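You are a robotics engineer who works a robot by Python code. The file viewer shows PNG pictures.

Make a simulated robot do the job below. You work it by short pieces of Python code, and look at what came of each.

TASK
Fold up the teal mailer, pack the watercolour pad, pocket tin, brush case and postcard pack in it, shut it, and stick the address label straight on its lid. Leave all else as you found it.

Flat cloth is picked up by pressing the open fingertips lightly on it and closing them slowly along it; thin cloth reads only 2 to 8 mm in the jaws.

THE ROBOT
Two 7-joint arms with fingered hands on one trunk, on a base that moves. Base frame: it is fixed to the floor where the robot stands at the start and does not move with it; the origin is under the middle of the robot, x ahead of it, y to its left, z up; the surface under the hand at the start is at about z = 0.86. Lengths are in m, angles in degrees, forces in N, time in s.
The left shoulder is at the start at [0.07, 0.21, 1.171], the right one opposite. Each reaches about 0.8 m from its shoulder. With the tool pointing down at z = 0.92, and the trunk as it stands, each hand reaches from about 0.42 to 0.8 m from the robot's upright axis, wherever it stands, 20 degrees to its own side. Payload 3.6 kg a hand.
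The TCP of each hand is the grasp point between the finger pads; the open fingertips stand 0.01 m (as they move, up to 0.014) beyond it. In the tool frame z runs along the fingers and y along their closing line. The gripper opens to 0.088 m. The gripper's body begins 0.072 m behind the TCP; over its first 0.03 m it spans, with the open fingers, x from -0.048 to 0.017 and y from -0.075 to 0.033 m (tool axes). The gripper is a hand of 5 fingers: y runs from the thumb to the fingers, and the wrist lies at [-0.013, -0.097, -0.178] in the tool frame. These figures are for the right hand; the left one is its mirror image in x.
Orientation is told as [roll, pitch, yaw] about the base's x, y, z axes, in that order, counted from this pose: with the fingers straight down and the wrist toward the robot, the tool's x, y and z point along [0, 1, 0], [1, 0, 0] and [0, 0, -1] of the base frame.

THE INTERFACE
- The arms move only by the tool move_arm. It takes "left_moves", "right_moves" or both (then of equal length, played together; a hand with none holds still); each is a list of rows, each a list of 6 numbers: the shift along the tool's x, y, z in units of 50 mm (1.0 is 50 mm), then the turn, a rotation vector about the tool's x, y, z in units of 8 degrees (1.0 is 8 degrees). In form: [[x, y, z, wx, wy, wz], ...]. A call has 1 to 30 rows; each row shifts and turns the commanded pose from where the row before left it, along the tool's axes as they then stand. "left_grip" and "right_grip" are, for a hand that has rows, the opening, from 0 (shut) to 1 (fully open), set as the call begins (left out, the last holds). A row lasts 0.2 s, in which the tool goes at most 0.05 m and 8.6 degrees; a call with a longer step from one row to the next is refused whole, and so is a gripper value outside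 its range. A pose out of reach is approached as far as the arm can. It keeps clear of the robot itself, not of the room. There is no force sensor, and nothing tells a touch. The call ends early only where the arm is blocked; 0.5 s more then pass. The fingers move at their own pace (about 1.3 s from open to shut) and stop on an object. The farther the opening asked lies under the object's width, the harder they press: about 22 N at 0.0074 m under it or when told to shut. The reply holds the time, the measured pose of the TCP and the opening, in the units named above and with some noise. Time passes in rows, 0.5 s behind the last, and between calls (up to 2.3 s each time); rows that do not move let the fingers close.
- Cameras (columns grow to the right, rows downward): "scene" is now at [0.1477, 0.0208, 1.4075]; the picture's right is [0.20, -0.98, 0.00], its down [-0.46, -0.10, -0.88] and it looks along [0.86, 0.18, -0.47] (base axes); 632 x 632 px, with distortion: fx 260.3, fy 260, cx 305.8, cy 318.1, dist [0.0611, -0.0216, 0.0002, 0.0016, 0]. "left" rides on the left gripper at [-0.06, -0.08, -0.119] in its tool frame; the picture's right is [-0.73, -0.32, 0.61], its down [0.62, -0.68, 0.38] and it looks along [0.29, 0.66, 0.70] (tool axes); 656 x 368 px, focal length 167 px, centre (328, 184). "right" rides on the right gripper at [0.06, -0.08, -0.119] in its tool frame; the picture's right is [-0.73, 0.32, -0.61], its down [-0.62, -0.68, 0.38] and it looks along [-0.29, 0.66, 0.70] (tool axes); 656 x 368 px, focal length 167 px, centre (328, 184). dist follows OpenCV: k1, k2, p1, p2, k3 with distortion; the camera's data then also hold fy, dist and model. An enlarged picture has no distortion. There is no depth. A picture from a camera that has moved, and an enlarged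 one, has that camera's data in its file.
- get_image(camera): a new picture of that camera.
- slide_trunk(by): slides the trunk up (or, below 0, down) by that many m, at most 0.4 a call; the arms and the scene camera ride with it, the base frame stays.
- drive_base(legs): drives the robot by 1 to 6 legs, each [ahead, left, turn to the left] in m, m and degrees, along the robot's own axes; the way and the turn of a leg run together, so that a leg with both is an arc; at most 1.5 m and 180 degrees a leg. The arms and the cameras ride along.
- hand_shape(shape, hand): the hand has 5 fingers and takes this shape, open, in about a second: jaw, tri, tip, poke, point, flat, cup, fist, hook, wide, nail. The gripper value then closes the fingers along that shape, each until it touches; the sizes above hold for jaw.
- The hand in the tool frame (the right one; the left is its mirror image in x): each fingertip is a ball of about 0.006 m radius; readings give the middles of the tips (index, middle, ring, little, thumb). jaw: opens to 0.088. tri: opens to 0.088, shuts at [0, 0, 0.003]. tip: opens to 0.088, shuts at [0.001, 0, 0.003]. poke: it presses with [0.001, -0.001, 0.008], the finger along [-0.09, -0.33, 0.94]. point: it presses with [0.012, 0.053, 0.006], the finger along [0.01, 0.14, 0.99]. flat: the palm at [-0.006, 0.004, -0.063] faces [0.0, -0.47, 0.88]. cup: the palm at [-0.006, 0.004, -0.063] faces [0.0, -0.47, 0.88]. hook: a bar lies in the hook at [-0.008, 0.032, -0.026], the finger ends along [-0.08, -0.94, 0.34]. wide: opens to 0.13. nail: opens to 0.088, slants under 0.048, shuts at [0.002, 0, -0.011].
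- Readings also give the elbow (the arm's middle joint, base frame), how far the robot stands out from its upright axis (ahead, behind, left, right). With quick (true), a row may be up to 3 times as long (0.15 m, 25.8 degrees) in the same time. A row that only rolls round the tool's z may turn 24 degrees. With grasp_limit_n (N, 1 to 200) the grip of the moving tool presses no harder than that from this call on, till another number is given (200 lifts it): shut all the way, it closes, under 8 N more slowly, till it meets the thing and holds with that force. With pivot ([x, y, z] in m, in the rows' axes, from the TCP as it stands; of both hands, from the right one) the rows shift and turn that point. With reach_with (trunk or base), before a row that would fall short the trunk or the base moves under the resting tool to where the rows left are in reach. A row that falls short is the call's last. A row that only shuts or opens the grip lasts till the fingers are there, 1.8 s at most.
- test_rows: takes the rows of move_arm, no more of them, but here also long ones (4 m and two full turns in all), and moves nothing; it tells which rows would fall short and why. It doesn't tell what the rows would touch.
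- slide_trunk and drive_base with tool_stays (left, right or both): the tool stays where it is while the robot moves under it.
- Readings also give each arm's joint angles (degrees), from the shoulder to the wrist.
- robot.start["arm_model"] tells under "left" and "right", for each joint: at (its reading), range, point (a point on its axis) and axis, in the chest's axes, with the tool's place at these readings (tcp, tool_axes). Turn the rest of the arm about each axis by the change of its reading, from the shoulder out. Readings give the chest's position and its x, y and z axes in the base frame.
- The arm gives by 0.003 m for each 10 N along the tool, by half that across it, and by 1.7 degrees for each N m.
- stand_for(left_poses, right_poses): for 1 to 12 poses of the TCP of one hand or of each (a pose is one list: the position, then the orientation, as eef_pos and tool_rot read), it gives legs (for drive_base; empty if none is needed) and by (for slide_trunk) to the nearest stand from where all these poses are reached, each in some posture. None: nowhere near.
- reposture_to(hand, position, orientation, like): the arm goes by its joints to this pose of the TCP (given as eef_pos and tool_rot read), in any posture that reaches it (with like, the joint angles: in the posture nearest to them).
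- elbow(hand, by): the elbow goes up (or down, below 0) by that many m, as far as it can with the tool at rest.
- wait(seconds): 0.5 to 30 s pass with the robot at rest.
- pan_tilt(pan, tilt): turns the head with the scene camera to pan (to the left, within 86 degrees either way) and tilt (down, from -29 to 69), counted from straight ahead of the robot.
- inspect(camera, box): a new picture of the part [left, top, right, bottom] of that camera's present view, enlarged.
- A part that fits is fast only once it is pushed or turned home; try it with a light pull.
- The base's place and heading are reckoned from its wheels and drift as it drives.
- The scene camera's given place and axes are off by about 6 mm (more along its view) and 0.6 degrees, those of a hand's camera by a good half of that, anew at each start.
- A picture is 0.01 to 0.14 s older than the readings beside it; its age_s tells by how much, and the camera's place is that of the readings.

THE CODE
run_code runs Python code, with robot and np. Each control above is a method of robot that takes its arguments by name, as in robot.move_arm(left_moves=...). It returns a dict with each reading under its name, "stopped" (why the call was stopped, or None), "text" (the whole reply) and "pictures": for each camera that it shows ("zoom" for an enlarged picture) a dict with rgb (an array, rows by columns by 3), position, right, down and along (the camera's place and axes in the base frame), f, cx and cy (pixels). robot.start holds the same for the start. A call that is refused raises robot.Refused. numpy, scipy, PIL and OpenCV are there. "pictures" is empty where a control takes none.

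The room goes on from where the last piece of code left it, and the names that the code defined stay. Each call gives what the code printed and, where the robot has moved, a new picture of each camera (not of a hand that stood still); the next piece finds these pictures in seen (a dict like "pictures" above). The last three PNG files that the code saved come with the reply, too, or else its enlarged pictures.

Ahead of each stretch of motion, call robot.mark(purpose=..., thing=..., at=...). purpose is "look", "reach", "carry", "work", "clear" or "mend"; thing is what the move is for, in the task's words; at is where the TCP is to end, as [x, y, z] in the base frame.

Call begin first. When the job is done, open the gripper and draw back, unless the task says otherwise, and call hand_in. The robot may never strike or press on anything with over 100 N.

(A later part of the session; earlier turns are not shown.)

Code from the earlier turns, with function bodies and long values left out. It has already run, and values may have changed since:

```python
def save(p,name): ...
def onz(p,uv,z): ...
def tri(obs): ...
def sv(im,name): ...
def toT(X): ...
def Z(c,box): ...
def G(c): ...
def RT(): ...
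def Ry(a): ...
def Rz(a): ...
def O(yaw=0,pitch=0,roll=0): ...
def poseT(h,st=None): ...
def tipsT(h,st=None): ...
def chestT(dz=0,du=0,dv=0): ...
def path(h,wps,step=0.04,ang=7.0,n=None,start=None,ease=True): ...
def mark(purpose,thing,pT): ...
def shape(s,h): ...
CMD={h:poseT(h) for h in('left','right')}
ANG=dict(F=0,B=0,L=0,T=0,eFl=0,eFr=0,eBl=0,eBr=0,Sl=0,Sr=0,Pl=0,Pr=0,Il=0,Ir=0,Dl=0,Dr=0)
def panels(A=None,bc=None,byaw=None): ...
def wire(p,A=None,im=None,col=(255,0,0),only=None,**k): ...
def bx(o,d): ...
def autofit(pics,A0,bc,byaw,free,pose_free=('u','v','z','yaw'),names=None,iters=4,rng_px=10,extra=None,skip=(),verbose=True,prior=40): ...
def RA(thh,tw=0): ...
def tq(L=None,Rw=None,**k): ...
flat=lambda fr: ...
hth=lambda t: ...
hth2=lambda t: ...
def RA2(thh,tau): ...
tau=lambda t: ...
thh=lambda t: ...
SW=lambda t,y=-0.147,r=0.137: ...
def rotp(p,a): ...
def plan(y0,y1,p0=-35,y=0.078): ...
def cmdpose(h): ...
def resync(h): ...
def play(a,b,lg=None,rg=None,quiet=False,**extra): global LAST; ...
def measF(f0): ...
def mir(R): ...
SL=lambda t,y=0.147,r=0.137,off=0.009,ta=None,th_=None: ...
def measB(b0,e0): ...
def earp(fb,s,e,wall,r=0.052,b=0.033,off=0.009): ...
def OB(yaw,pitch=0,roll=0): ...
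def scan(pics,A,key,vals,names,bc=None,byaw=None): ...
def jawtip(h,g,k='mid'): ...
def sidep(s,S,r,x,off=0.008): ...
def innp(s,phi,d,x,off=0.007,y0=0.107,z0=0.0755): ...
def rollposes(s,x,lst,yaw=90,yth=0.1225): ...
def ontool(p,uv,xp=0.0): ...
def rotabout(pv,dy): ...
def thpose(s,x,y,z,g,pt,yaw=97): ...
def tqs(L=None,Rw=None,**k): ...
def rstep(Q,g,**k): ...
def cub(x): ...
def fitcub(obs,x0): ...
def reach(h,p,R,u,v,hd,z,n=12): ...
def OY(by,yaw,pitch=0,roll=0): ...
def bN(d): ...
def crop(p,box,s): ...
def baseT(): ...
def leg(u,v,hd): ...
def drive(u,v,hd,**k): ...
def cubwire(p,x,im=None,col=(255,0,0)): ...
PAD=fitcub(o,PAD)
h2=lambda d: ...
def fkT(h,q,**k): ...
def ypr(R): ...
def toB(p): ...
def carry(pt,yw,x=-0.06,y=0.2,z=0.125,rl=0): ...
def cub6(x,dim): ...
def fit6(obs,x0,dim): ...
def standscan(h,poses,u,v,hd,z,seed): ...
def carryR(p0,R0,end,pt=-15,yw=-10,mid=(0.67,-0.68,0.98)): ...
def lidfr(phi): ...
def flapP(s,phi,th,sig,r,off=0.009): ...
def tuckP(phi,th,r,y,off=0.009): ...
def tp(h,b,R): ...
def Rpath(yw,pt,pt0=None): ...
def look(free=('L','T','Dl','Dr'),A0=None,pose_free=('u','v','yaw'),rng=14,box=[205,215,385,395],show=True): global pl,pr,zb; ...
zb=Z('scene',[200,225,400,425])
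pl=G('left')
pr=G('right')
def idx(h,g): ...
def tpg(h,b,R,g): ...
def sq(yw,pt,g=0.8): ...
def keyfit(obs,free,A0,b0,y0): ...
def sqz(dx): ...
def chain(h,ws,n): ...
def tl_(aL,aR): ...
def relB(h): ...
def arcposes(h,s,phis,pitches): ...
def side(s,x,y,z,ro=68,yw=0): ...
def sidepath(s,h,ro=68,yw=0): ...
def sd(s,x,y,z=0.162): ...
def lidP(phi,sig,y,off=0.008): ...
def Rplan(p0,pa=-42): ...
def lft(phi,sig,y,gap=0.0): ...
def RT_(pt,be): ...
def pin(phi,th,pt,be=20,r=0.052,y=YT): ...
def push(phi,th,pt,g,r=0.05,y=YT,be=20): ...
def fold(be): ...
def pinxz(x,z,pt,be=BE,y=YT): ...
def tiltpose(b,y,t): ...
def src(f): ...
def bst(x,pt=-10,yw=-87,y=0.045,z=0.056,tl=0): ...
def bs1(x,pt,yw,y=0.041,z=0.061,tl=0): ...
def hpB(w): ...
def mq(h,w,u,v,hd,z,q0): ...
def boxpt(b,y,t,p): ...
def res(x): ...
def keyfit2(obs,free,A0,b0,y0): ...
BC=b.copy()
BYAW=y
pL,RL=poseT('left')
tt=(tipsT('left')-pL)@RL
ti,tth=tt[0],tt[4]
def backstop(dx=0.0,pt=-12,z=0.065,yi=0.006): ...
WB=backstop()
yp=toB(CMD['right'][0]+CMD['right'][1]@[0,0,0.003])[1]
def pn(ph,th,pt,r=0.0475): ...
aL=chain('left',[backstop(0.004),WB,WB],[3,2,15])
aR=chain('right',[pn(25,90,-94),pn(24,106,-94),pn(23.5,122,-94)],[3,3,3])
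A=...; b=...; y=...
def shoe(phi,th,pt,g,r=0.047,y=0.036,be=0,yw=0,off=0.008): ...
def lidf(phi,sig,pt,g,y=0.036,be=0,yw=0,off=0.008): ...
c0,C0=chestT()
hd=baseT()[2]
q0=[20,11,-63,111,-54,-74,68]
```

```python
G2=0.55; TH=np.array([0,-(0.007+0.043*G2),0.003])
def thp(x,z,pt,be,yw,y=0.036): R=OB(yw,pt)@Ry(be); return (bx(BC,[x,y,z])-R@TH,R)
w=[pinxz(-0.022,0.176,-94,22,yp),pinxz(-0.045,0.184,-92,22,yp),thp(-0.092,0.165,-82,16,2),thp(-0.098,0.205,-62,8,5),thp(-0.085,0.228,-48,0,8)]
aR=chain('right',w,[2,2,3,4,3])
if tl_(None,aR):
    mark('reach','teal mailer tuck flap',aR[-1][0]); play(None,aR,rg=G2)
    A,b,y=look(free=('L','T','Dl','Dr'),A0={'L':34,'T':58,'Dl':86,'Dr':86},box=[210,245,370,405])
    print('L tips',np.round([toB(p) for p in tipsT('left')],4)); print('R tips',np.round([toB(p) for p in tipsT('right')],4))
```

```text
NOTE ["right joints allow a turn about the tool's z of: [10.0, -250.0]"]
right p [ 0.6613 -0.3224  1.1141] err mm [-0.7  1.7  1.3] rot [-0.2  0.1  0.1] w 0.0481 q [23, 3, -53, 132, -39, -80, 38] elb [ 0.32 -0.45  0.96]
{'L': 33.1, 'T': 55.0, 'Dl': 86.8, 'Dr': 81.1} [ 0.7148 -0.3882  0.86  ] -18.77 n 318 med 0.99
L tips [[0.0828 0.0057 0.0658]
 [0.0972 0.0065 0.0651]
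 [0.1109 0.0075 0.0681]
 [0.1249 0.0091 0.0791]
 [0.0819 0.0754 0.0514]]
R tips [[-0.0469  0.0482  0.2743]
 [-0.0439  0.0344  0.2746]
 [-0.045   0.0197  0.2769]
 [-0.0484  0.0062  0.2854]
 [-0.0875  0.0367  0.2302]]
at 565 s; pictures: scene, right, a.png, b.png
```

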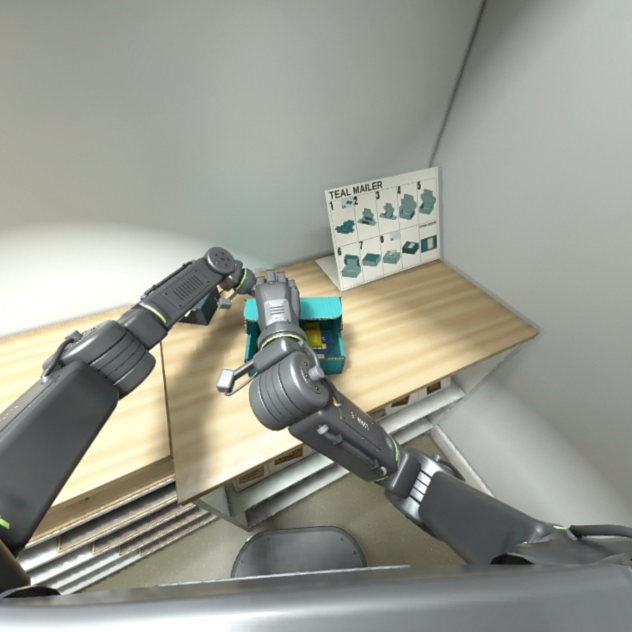

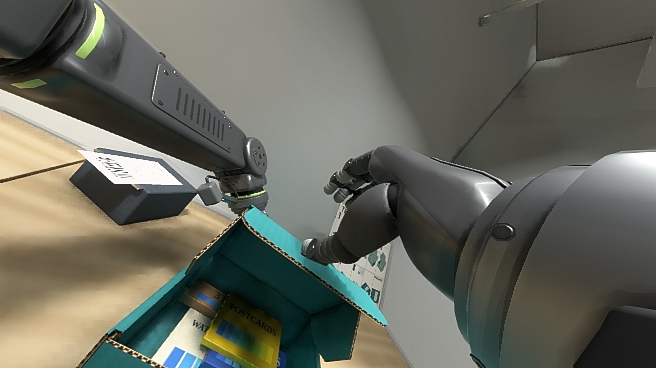

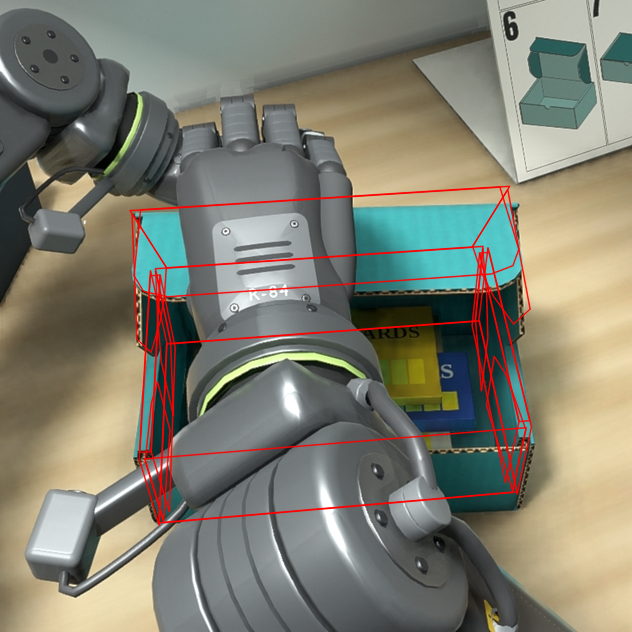

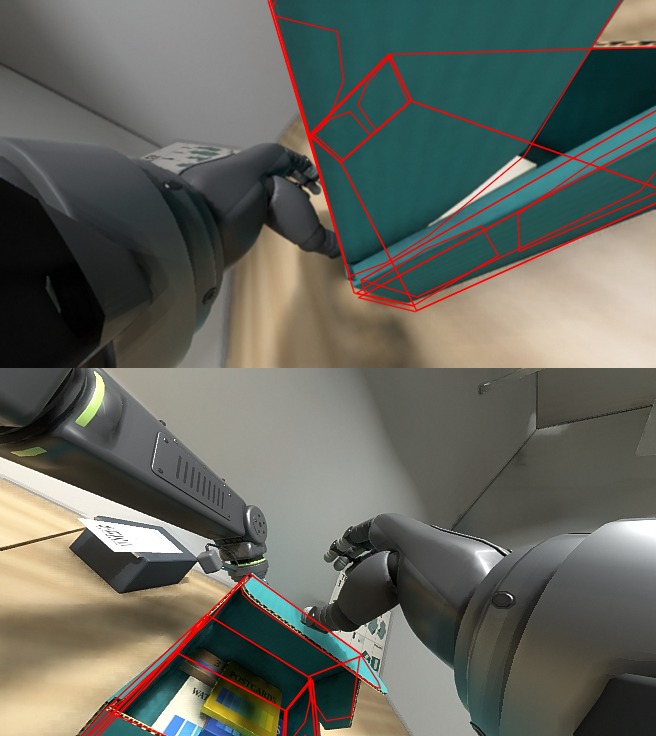

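```python
obs=[(zb,{('Sr',1):(532,449),('Sr',0):(518,508),('L',1):(519,206),('L',2):(135,212),('Sl',2):(134,456)}),
     (pl,{('Sl',1):(354,284),('Sl',0):(414,303)}),
     (pr,{('Sl',2):(104,334),('Dl',4):(184,272),('Dr',4):(351,358)})]
A,b,y=keyfit(obs,['L'],{**ANG,'L':35,'T':55,'Dl':86,'Dr':86},BC,BYAW)
A,b,y=autofit([zb,pl,pr],A,b,y,['L','T','Dl','Dr'],pose_free=('u','v','yaw'),rng_px=5,iters=5)
sv(wire(zb,A,bc=b,byaw=y),'a.png'); sv(np.vstack([wire(pl,A,bc=b,byaw=y),wire(pr,A,bc=b,byaw=y)]),'b.png')
p=Z('right',[130,250,330,368]); save(p,'c.png')
```

```text
key {'L': np.float64(34.9)} [ 0.709  -0.3883  0.86  ] -22.0 rms px 4.1
{'L': 33.9, 'T': 54.9, 'Dl': 86.4, 'Dr': 90.2} [ 0.7091 -0.3888  0.86  ] -22.22 n 319 med 1.21
at 565 s; pictures: a.png, b.png, c.png
```

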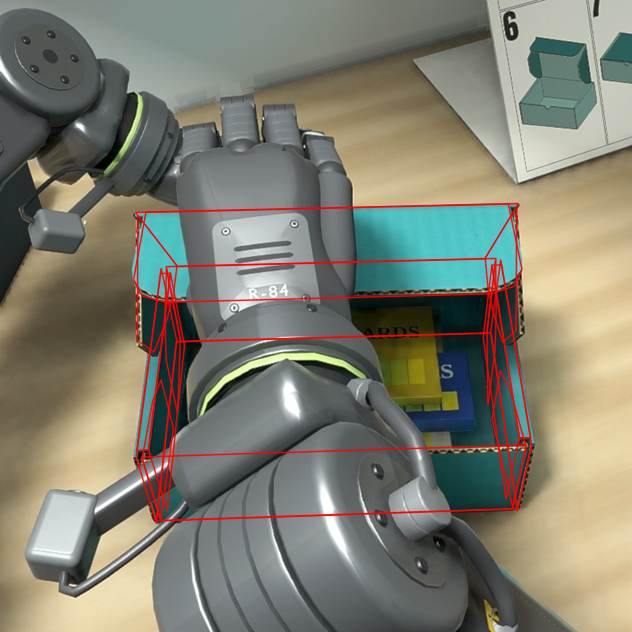

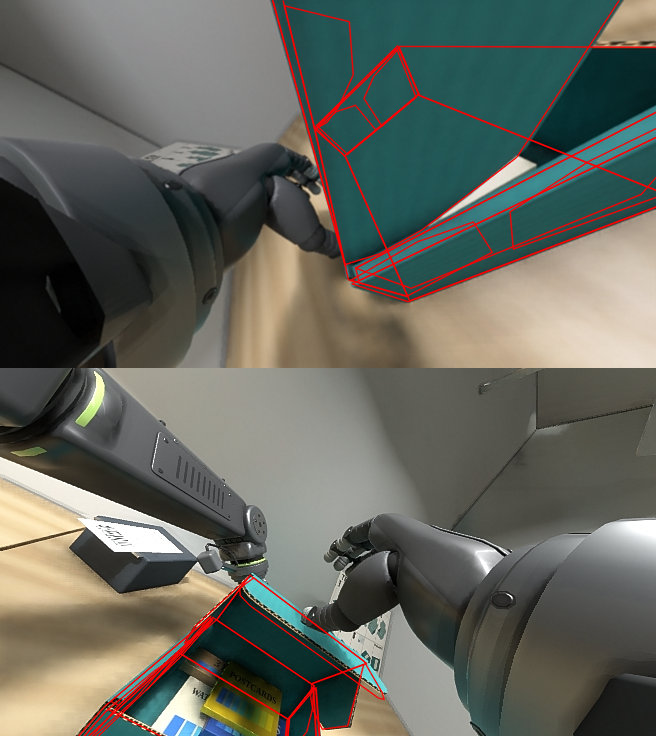

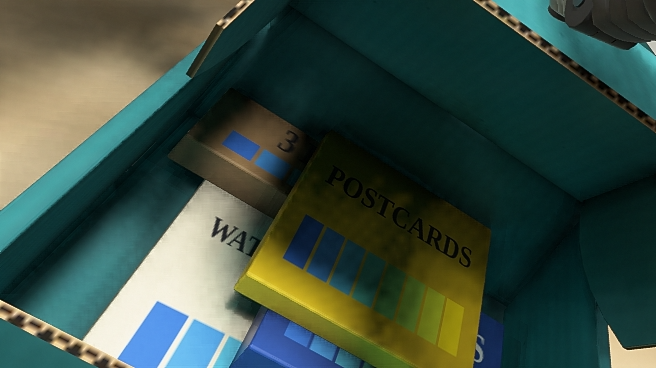

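```python
BC=b.copy(); BYAW=y; ANG.update({k:A[k] for k in('L','T')})
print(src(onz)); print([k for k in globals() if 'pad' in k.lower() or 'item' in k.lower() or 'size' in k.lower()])
def oB(p,uv,z): return toB(toT(onz(p,uv,0.86+z))) if True else None
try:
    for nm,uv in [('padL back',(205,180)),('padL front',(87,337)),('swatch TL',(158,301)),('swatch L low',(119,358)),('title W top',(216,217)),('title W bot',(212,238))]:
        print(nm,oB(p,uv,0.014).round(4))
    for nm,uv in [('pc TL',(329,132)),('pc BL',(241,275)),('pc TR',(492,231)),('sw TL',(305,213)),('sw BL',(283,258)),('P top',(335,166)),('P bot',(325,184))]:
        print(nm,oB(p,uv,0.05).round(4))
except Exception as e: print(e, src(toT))
```

```text
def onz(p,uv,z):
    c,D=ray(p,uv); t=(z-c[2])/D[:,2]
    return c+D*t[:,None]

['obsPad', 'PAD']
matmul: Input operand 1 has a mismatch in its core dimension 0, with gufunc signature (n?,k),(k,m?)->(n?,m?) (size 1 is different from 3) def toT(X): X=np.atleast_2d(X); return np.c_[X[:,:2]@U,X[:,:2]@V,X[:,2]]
at 565 s; pictures: none, as the robot has not moved
```

```python
print(PAD)
def oB(p,uv,z): return toB(toT(onz(p,np.array([uv],float),0.86+z))[0])
for nm,uv in [('padL back',(205,180)),('padL front',(87,337)),('swatch TL',(158,301)),('swatch L low',(119,358)),('title W top',(216,217)),('title W bot',(212,238))]:
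    print(nm,oB(p,uv,0.014).round(4))
for nm,uv in [('pc TL',(329,132)),('pc BL',(241,275)),('pc TR',(492,231)),('sw TL',(305,213)),('sw BL',(283,258)),('P top',(335,166)),('P bot',(325,184))]:
    print(nm,oB(p,uv,0.05).round(4))
```

```text
[  0.8053   0.0342 -17.8772   0.148    0.1057   0.0075]
padL back [0.0371 0.0756 0.014 ]
padL front [-0.0269  0.0729  0.014 ]
swatch TL [-0.0094  0.0605  0.014 ]
swatch L low [-0.0279  0.0598  0.014 ]
title W top [0.0259 0.0614 0.014 ]
title W bot [0.0179 0.0575 0.014 ]
pc TL [0.053  0.0437 0.05  ]
pc BL [-0.0197  0.0446  0.05  ]
pc TR [ 0.0556 -0.0603  0.05  ]
sw TL [0.0119 0.0347 0.05  ]
sw BL [-0.0077  0.0338  0.05  ]
P top [0.0386 0.0328 0.05  ]
P bot [0.028 0.033 0.05 ]
at 565 s; pictures: none, as the robot has not moved
```

```python
YW=11; YS=0.038
def sh(ph,th,r,pt=-45,off=0.008,g=G2): return shoe(ph,th,pt,g,r,YS,0,YW,off)
w=[sh(31,55,0.056,-47,0.022),sh(31.5,55.5,0.056,-46),sh(38,66,0.054),sh(44,80,0.052),sh(47,96,0.049),sh(48,112,0.047)]
aR=chain('right',w,[2,2,2,2,2,3])
if tl_(None,aR):
    mark('work','teal mailer tuck flap',aR[-1][0]); play(None,aR)
    A,b,y=look(free=('L','T'),A0={'L':51,'T':105,'Dl':89,'Dr':89},box=[210,255,370,415],rng=9)
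    print('L tips',np.round([toB(p) for p in tipsT('left')],4)); print('R tips',np.round([toB(p) for p in tipsT('right')],4))
```

```text
NOTE ["right joints allow a turn about the tool's z of: [30.0, -270.0]"]
right p [ 0.6919 -0.3354  1.0116] err mm [-3.2  2.6  1.3] rot [-0.   0.2  0.1] w 0.0527 q [15, 9, -49, 120, -38, -61, 47] elb [ 0.28 -0.46  0.94]
{'L': 47.5, 'T': 104.1} [ 0.7097 -0.3887  0.86  ] -22.08 n 315 med 0.73
L tips [[0.0807 0.0071 0.066 ]
 [0.0951 0.0076 0.0653]
 [0.1088 0.0084 0.0683]
 [0.1228 0.0099 0.0792]
 [0.0821 0.0762 0.0517]]
R tips [[-0.0141  0.0525  0.1705]
 [-0.0105  0.039   0.1708]
 [-0.0106  0.0242  0.1733]
 [-0.0129  0.0106  0.182 ]
 [-0.0567  0.0392  0.1269]]
at 569 s; pictures: scene, right, a.png, b.png
```

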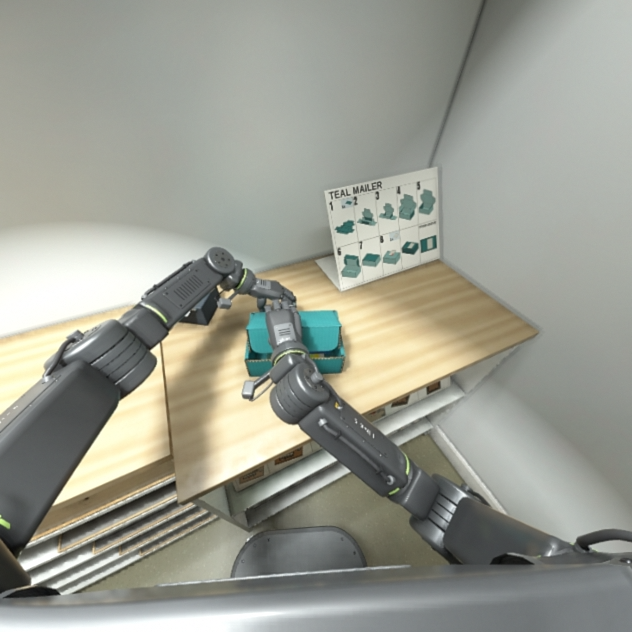

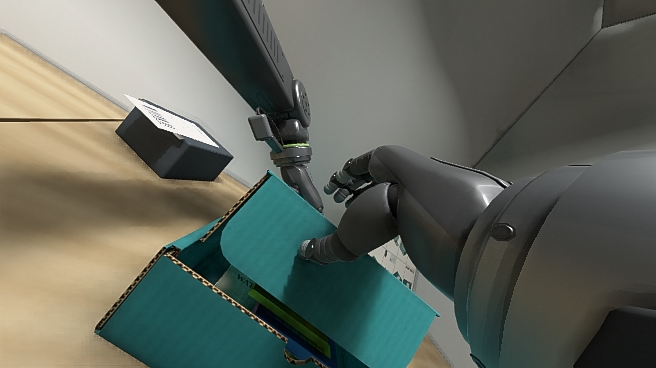

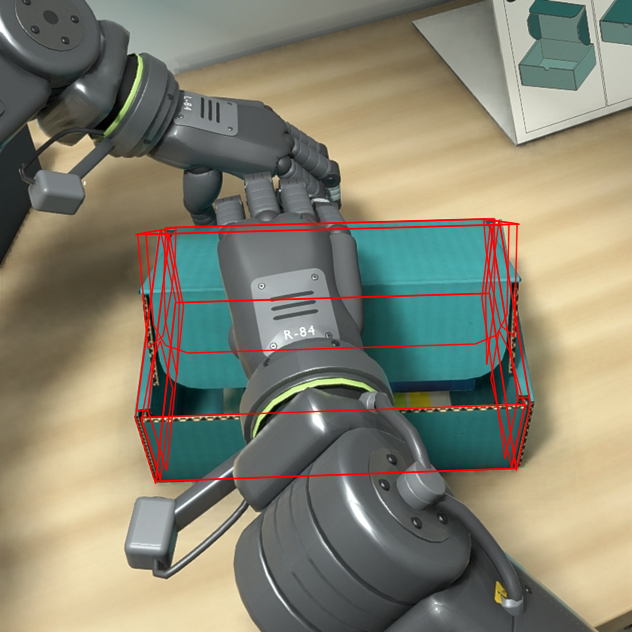

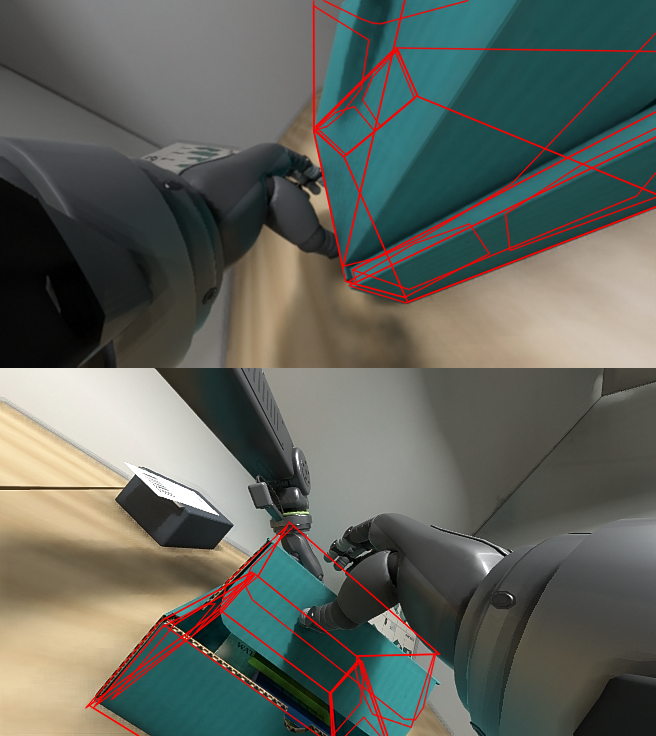

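```python
obs=[(zb,{('L',2):(139,293),('L',1):(521,280),('Sl',2):(135,413),('Sr',1):(533,399),('T',4):(192,388),('T',3):(474,378)}),
     (pl,{('Sl',1):(354,284),('Sl',0):(412,301)}),
     (pr,{('L',2):(268,171),('L',1):(440,316),('Sl',2):(163,247),('Sl',3):(95,332)})]
A,b,y=keyfit(obs,['L','T'],{**ANG,'L':56,'T':100,'Dl':89,'Dr':89},BC,BYAW)
A,b,y=autofit([zb,pl,pr],A,b,y,['L','T'],pose_free=('u','v','yaw'),rng_px=4,iters=4)
sv(wire(zb,A,bc=b,byaw=y),'a.png'); sv(np.vstack([wire(pl,A,bc=b,byaw=y),wire(pr,A,bc=b,byaw=y)]),'b.png')
P_=panels(A,b,y)[0]; print('tip',toB(P_['T'][4]).round(4),toB(P_['T'][3]).round(4),'crease',toB(P_['T'][0]).round(4),'wall',toB(P_['F'][1]).round(4))
```

```text
key {'L': np.float64(60.4), 'T': np.float64(105.6)} [ 0.711  -0.3897  0.86  ] -22.0 rms px 3.6
{'L': 59.4, 'T': 107.7} [ 0.7095 -0.3886  0.86  ] -22.18 n 350 med 0.76
tip [-0.0588  0.0803  0.0849] [-0.0587 -0.0797  0.0849] crease [-0.04   -0.0972  0.1514] wall [-0.073   0.1108  0.075 ]
at 569 s; pictures: a.png, b.png
```

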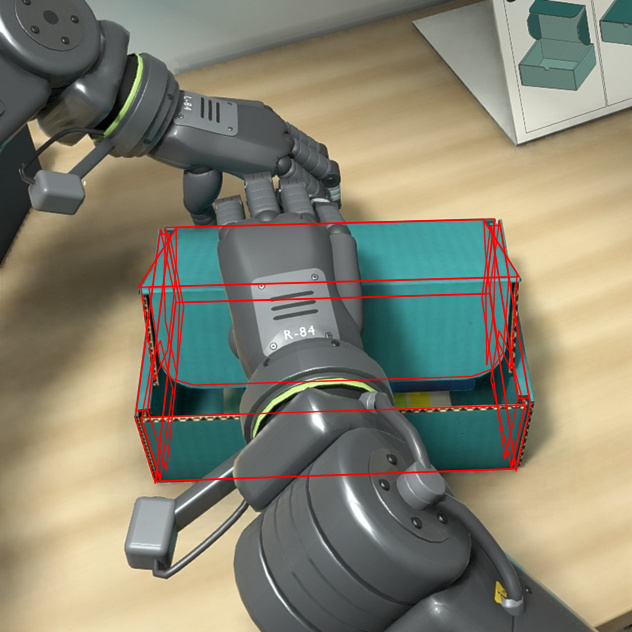

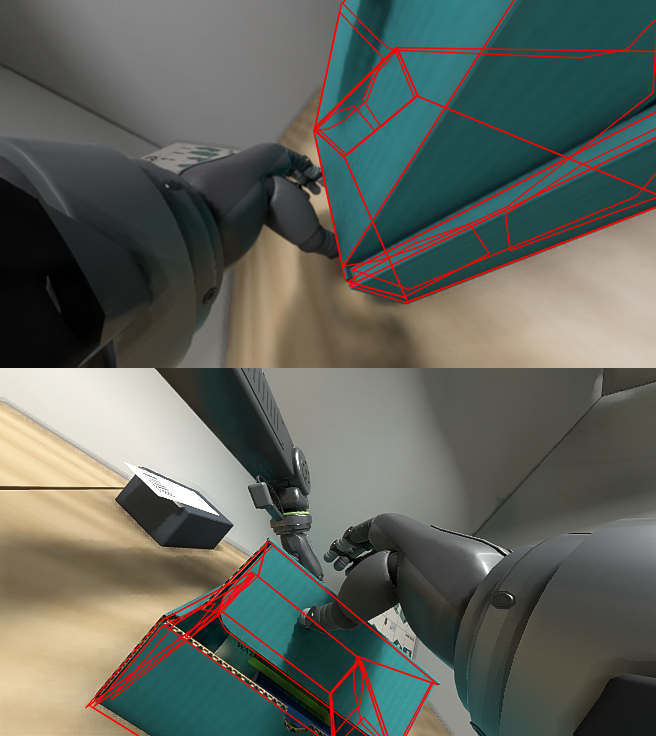

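```python
BC=b.copy(); BYAW=y
p0,R0=CMD['right']; t0=toB(p0+R0@TH); print(t0)
H=lidfr(0)[0]; rad=np.hypot(t0[0]-H[0],t0[2]-H[2]); ps0=np.degrees(np.arctan2(H[0]-t0[0],t0[2]-H[2])); print(rad,ps0)
def arc(ps,pt,dr=0): return thp(H[0]-(rad+dr)*np.sin(np.radians(ps)),H[2]+(rad+dr)*np.cos(np.radians(ps)),pt,0,YW,t0[1])
def lf(ph,pt,sig=0.121,off=0.008): return lidf(ph,sig,pt,G2,0.040,0,YW,off)
w=[arc(ps0+7,-44),arc(ps0+13.5,-42,0.001),lf(73,-34),lf(81,-33),lf(88,-33)]
for x in w: print(toB(x[0]+x[1]@TH).round(3),toB(x[0]+x[1]@idx('right',G2)).round(3))
aR=chain('right',w,[2,2,3,2,3])
if tl_(None,aR):
    mark('work','teal mailer lid',aR[-1][0]); play(None,aR)
    A,b,y=look(free=('L',),A0={'L':89,'T':88,'Dl':89,'Dr':89},box=[210,265,370,425],rng=7)
    print('R tips',np.round([toB(p) for p in tipsT('right')],4))
```

```text
[-0.0517  0.0377  0.1265]
0.13730538559905617 67.93505986978687
[-0.057  0.038  0.111] [-0.015  0.051  0.153]
[-0.061  0.038  0.096] [-0.018  0.051  0.136]
[-0.088  0.032  0.084] [-0.039  0.047  0.118]
[-0.093  0.032  0.069] [-0.044  0.047  0.102]
[-0.096  0.032  0.054] [-0.046  0.047  0.087]
NOTE ["right joints allow a turn about the tool's z of: [30.0, -280.0]"]
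right p [ 0.6564 -0.3261  0.9348] err mm [-0.5  1.3  1.6] rot [ 0.1 -0.  -0.1] w 0.0476 q [9, 10, -51, 118, -35, -64, 47] elb [ 0.25 -0.46  0.94]
{'L': 89.1} [ 0.7083 -0.3882  0.86  ] -21.33 n 500 med 1.04
R tips [[-0.0476  0.048   0.0886]
 [-0.0442  0.0343  0.0894]
 [-0.0435  0.0197  0.0916]
 [-0.044   0.0065  0.1011]
 [-0.0961  0.033   0.0567]]
at 572 s; pictures: scene, right, left, a.png, b.png
```

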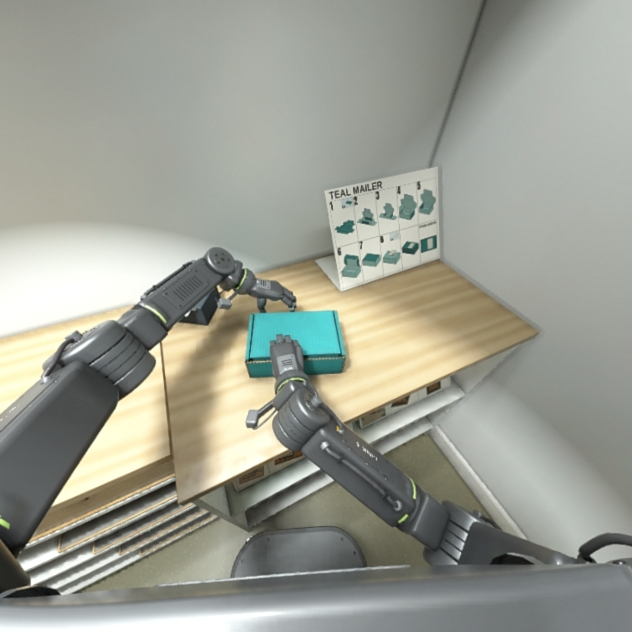

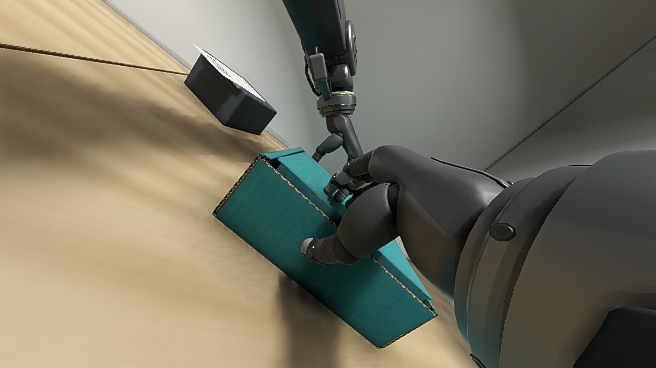

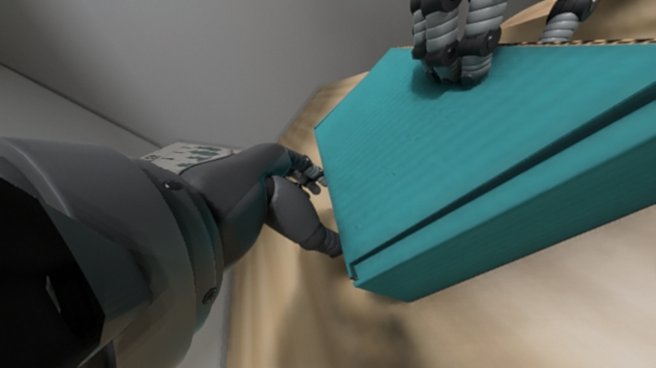

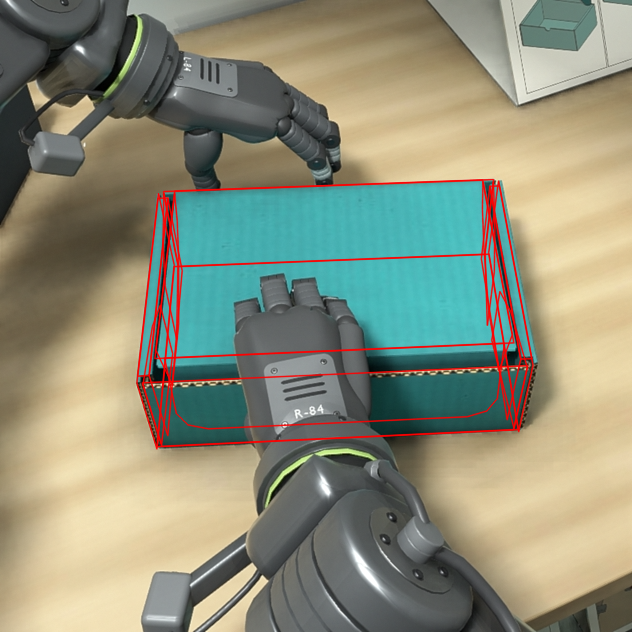

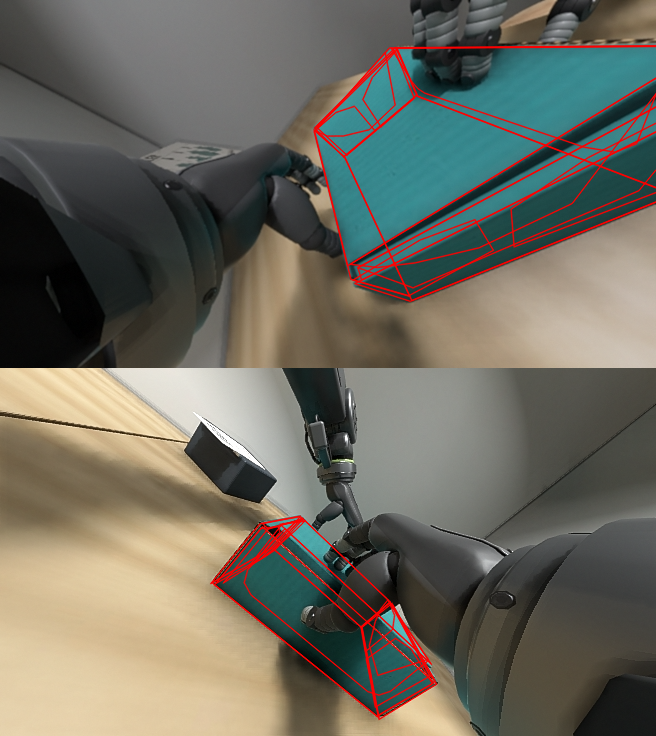

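```python
LN=np.array([0.9045,-0.131,0.931]); LD=np.array([np.cos(np.radians(-33.8)),np.sin(np.radians(-33.8)),0])
pL,RL=CMD['left']
wL=[(pL+Rz(BYAW)@np.array([0.008,0.004,0.03]),RL),(pL+Rz(BYAW)@np.array([-0.005,0.05,0.085]),O(-96,-22)),(np.array([0.80,-0.19,1.02]),O(-60,-42)),(LN-0.065*LD+[0,0,0.05],O(-34,-55))]
aL=path('left',wL,step=0.035,ang=6.5)
aR=chain('right',[lf(93.5,-33,0.122),lf(93.5,-33,0.122)],[3,len(aL)-3])
print(len(aL))
if tl_(aL,aR):
    mark('reach','address label',aL[-1][0]); play(aL,aR,lg=0.4)
    shape('jaw','left')
    print('R tips',np.round([toB(p) for p in tipsT('right')],4))
    z1=Z('scene',[160,260,250,350]); pl=G('left'); z2=Z('scene',[230,280,360,410]); save(z1,'a.png'); save(z2,'b.png')
```

```text
16
NOTE ["left joints allow a turn about the tool's z of: [260.0, -40.0]", "right joints allow a turn about the tool's z of: [30.0, -280.0]"]
left p [ 0.8502 -0.093   0.981 ] err mm [-0.3  1.8 -0. ] rot [0.  0.  0.1] w 0.0537 q [-5, 42, -3, 106, 42, -3, -1] elb [0.43 0.18 1.  ]
right p [ 0.6531 -0.3268  0.9264] err mm [-2.3 -0.   4.9] rot [-0.3 -0.6 -0.2] w 0.0475 q [8, 11, -51, 117, -36, -62, 49] elb [ 0.24 -0.46  0.93]
left jaw [[-0.0056, 0.0493, 0.002], [0.0096, 0.0492, 0.0028], [0.023, 0.0481, 0.0012], [0.036, 0.0461, -0.0151], [0.0004, -0.0499, -0.0003]] 0.08
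R tips [[-0.0504  0.0458  0.0805]
 [-0.0467  0.0324  0.0804]
 [-0.0465  0.0175  0.0836]
 [-0.0471  0.0043  0.0932]
 [-0.0986  0.0309  0.0482]]
at 577 s; pictures: scene, right, left, a.png, b.png
```

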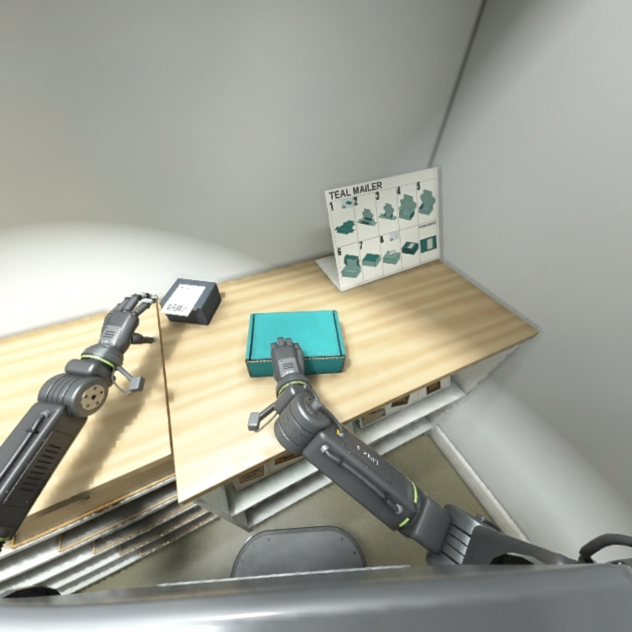

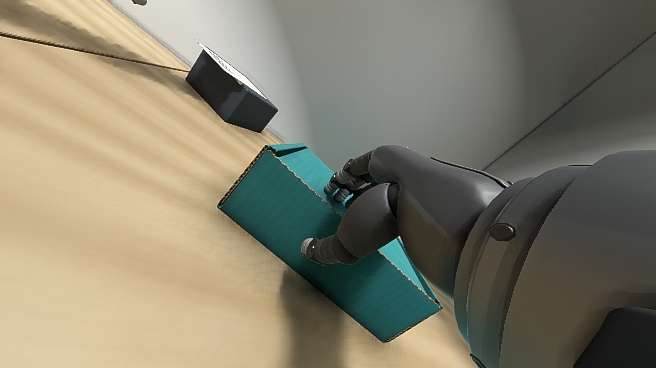

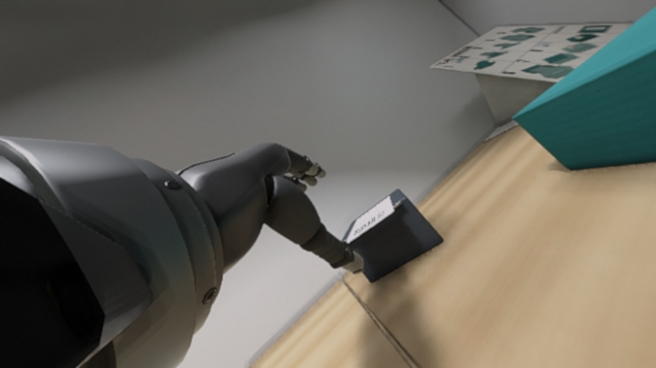

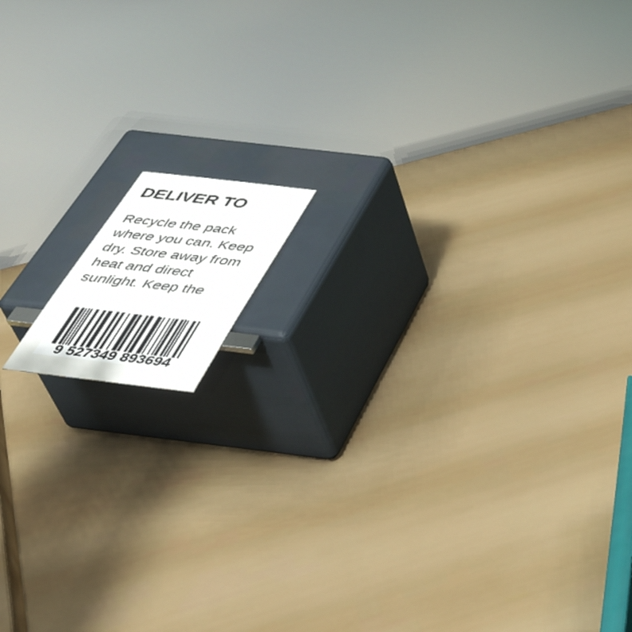

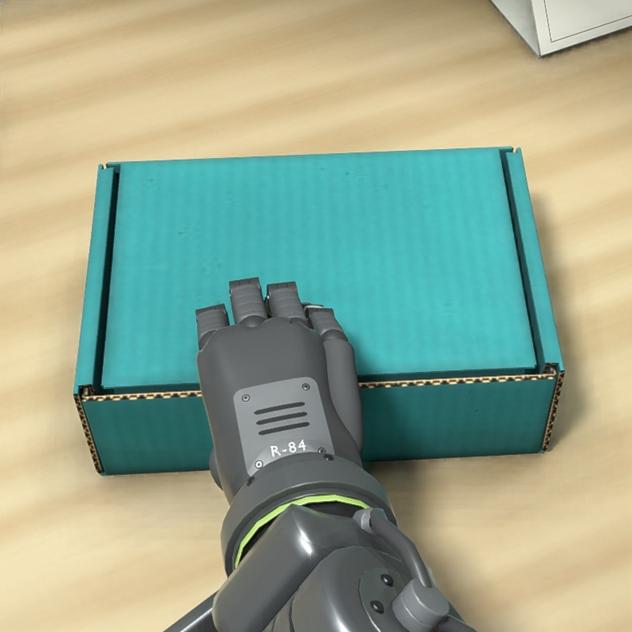

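```python
z1=Z('scene',[155,270,225,340]); z3=Z('left',[320,175,460,255]); z4=Z('right',[170,30,300,105])
save(z1,'a.png'); save(z3,'b.png'); save(z4,'c.png'); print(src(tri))
```

```text
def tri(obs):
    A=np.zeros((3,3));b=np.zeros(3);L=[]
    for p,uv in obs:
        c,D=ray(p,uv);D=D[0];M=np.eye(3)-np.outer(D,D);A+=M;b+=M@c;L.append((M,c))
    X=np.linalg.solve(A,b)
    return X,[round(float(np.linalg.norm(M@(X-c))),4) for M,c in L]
at 580 s; pictures: a.png, b.png, c.png
```

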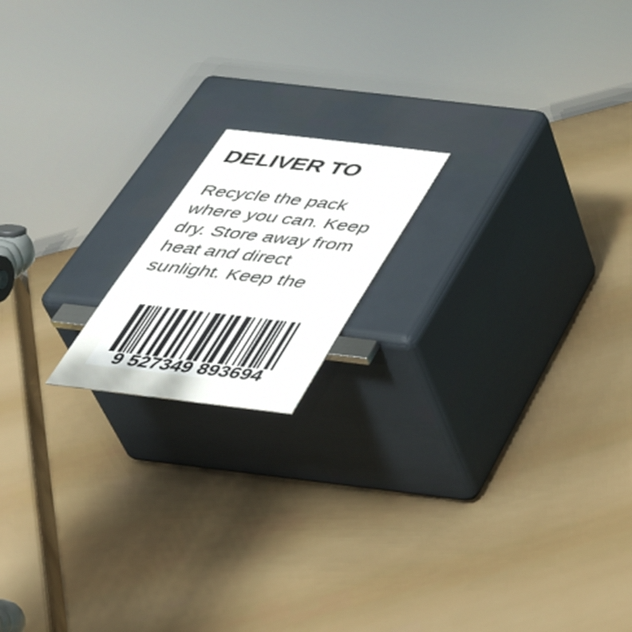

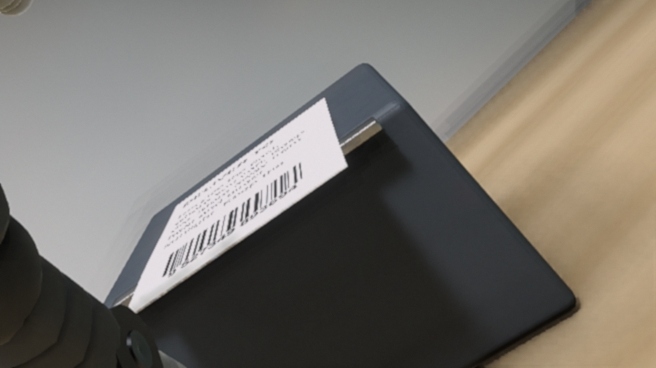

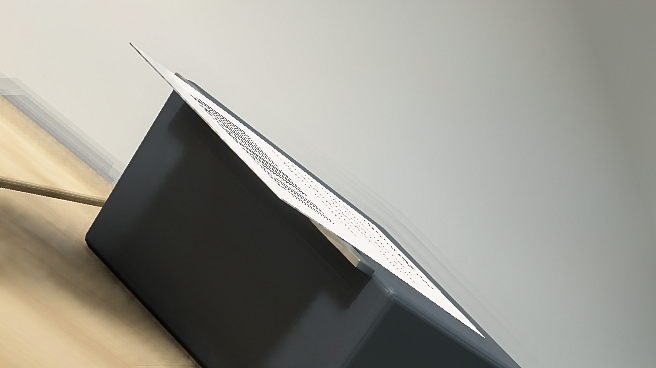

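```python
LC={}
for nm,o in {'NL':[(z1,(46,383)),(z3,(131,315)),(z4,(129,41))],'NR':[(z1,(293,415)),(z3,(348,166)),(z4,(279,198))],'FR':[(z1,(451,153)),(z3,(324,97)),(z4,(485,338))],'FL':[(z1,(225,129)),(z3,(176,206)),(z4,(372,221))],
  'barR':[(z1,(368,358)),(z3,(376,122)),(z4,(359,262))],'dispNR':[(z1,(413,345)),(z3,(401,103)),(z4,(388,291))],'dispNRb':[(z1,(477,499)),(z3,(578,305))]}.items():
    X,e=tri([(p,np.array([uv],float)) for p,uv in o]); LC[nm]=toT(X)[0]; print(nm,LC[nm].round(4),e)
    X2,e2=tri([(p,np.array([uv],float)) for p,uv in o[:2]]); print('    ',toT(X2)[0].round(4),e2)
n=(LC['NL']+LC['NR'])/2; f=(LC['FL']+LC['FR'])/2; d=f-n; print(n,f,np.linalg.norm(d),np.degrees(np.arctan2(d[1],d[0])),np.linalg.norm(LC['NL']-LC['NR']))
d/=np.linalg.norm(d); print('bar',(LC['barR']-n)@d,'disp',(LC['dispNR']-n)@d)
```

```text
NL [ 0.9175 -0.0972  0.9352] [0.0011, 0.0009, 0.001]
     [ 0.9171 -0.0968  0.935 ] [0.0008, 0.0008]
NR [ 0.8786 -0.159   0.9338] [0.0013, 0.0011, 0.0014]
     [ 0.8784 -0.1584  0.9333] [0.0009, 0.0009]
FR [ 0.9738 -0.2217  0.9351] [0.0012, 0.0012, 0.0017]
     [ 0.974  -0.2212  0.9343] [0.0008, 0.0008]
FL [ 1.0131 -0.1575  0.9359] [0.0006, 0.0013, 0.0016]
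     [ 1.0143 -0.1573  0.9346] [0.0003, 0.0003]
barR [ 0.8934 -0.1824  0.9336] [0.0013, 0.0011, 0.0014]
     [ 0.8932 -0.1819  0.933 ] [0.0009, 0.0009]
dispNR [ 0.8954 -0.1943  0.9322] [0.0018, 0.0015, 0.0012]
     [ 0.8961 -0.1944  0.9311] [0.0015, 0.0015]
dispNRb [ 0.8966 -0.1949  0.8595] [0.0012, 0.0012]
     [ 0.8966 -0.1949  0.8595] [0.0012, 0.0012]
[ 0.8981 -0.1281  0.9345] [ 0.9935 -0.1896  0.9355] 0.11355200522587978 -32.8107541122141 0.07304140796520225
bar 0.025526678744674725 disp 0.03360870779863161
at 580 s; pictures: none, as the robot has not moved
```

```python
LN=np.array([n[0],n[1],0.9338]); LY=-32.8; LD=np.array([np.cos(np.radians(LY)),np.sin(np.radians(LY)),0])
RLb=O(LY,-64)
def lab(s,dz=0,R=RLb): return (LN+s*LD+[0,0,dz]-R@[0,0,0.003],R)
aL=chain('left',[lab(-0.03,0.008),lab(-0.008,0.001),lab(0.0135)],[4,2,3])
if tl_(aL,None):
    mark('reach','address label',aL[-1][0]); play(aL,None,lg=0.3)
    z1=Z('scene',[140,270,225,355]); z3=Z('left',[270,130,450,235]); z4=Z('right',[130,0,300,100])
    save(z1,'a.png'); save(z3,'b.png'); save(z4,'c.png')
    for t in tipsT('left'): print(((t-LN)@LD).round(4),((t-LN)@np.cross([0,0,1],LD)).round(4),(t[2]-LN[2]).round(4))
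```

```text
NOTE ["left joints allow a turn about the tool's z of: [260.0, -40.0]"]
left p [ 0.9058 -0.1332  0.935 ] err mm [-1.3  0.7 -0.1] rot [ 0.1  0.3 -0.3] w 0.0258 q [13, 38, -23, 80, 40, 20, 0] elb [0.49 0.13 1.  ]
0.0203 -0.0054 0.0167
0.0216 0.0083 0.0171
0.0177 0.0224 0.019
0.0093 0.0358 0.0244
0.003 -0.0004 -0.0181
at 585 s; pictures: scene, left, a.png, b.png, c.png
```

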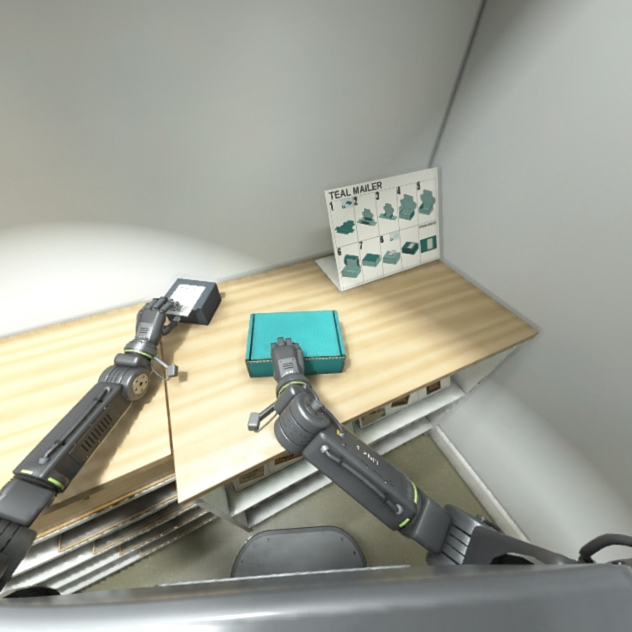

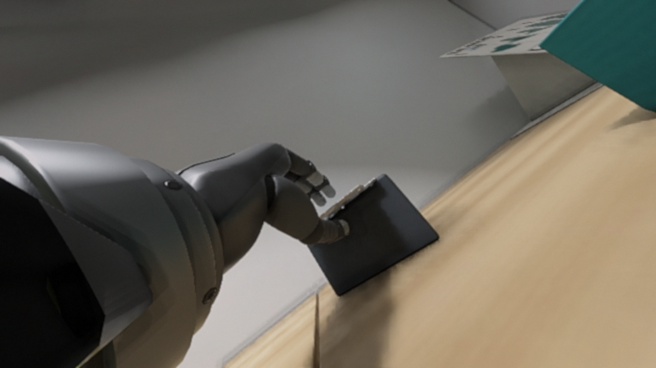

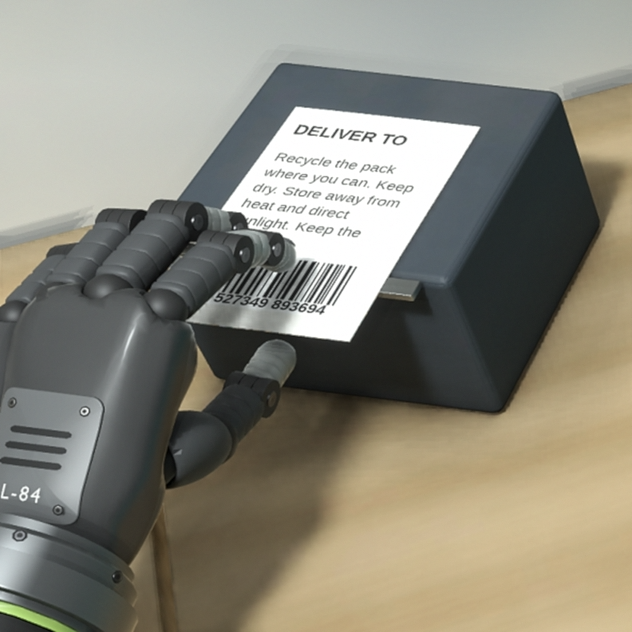

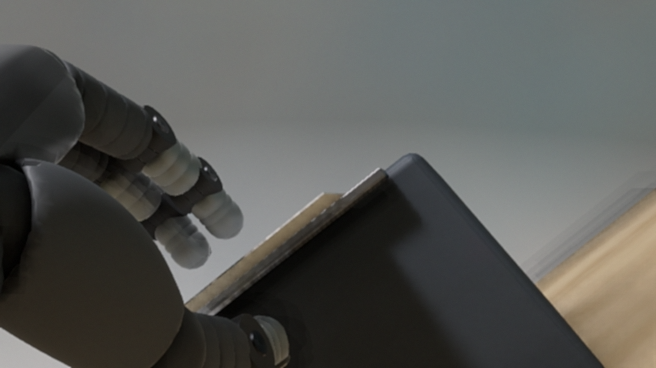

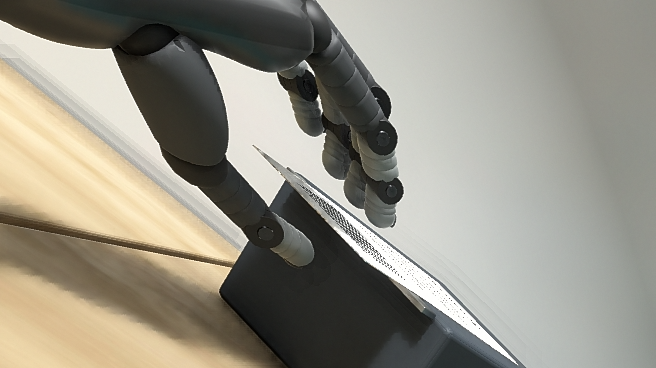

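```python
mark('reach','address label',lab(0.0165)[0])
play(chain('left',[lab(0.0165),lab(0.0165)],[1,3]),None,lg=0)
for t in tipsT('left'): print(((t-LN)@LD).round(4),((t-LN)@np.cross([0,0,1],LD)).round(4),(t[2]-LN[2]).round(4))
z1=Z('scene',[140,270,225,355]); z3=Z('left',[270,130,450,235]); z4=Z('right',[130,0,300,100])
save(z1,'a.png'); save(z3,'b.png'); save(z4,'c.png')
```

```text
NOTE ["left joints allow a turn about the tool's z of: [260.0, -40.0]"]
left p [ 0.9082 -0.135   0.9369] err mm [-1.5  0.6  1.8] rot [ 0.   0.  -0.1] w 0.0001 q [14, 37, -23, 79, 40, 20, 0] elb [0.5  0.12 1.  ]
0.0186 -0.0055 0.0066
0.0178 0.0088 0.0091
0.0146 0.0233 0.0073
0.0049 0.0357 0.0109
0.0117 -0.0011 -0.0044
at 586 s; pictures: scene, left, a.png, b.png, c.png
```

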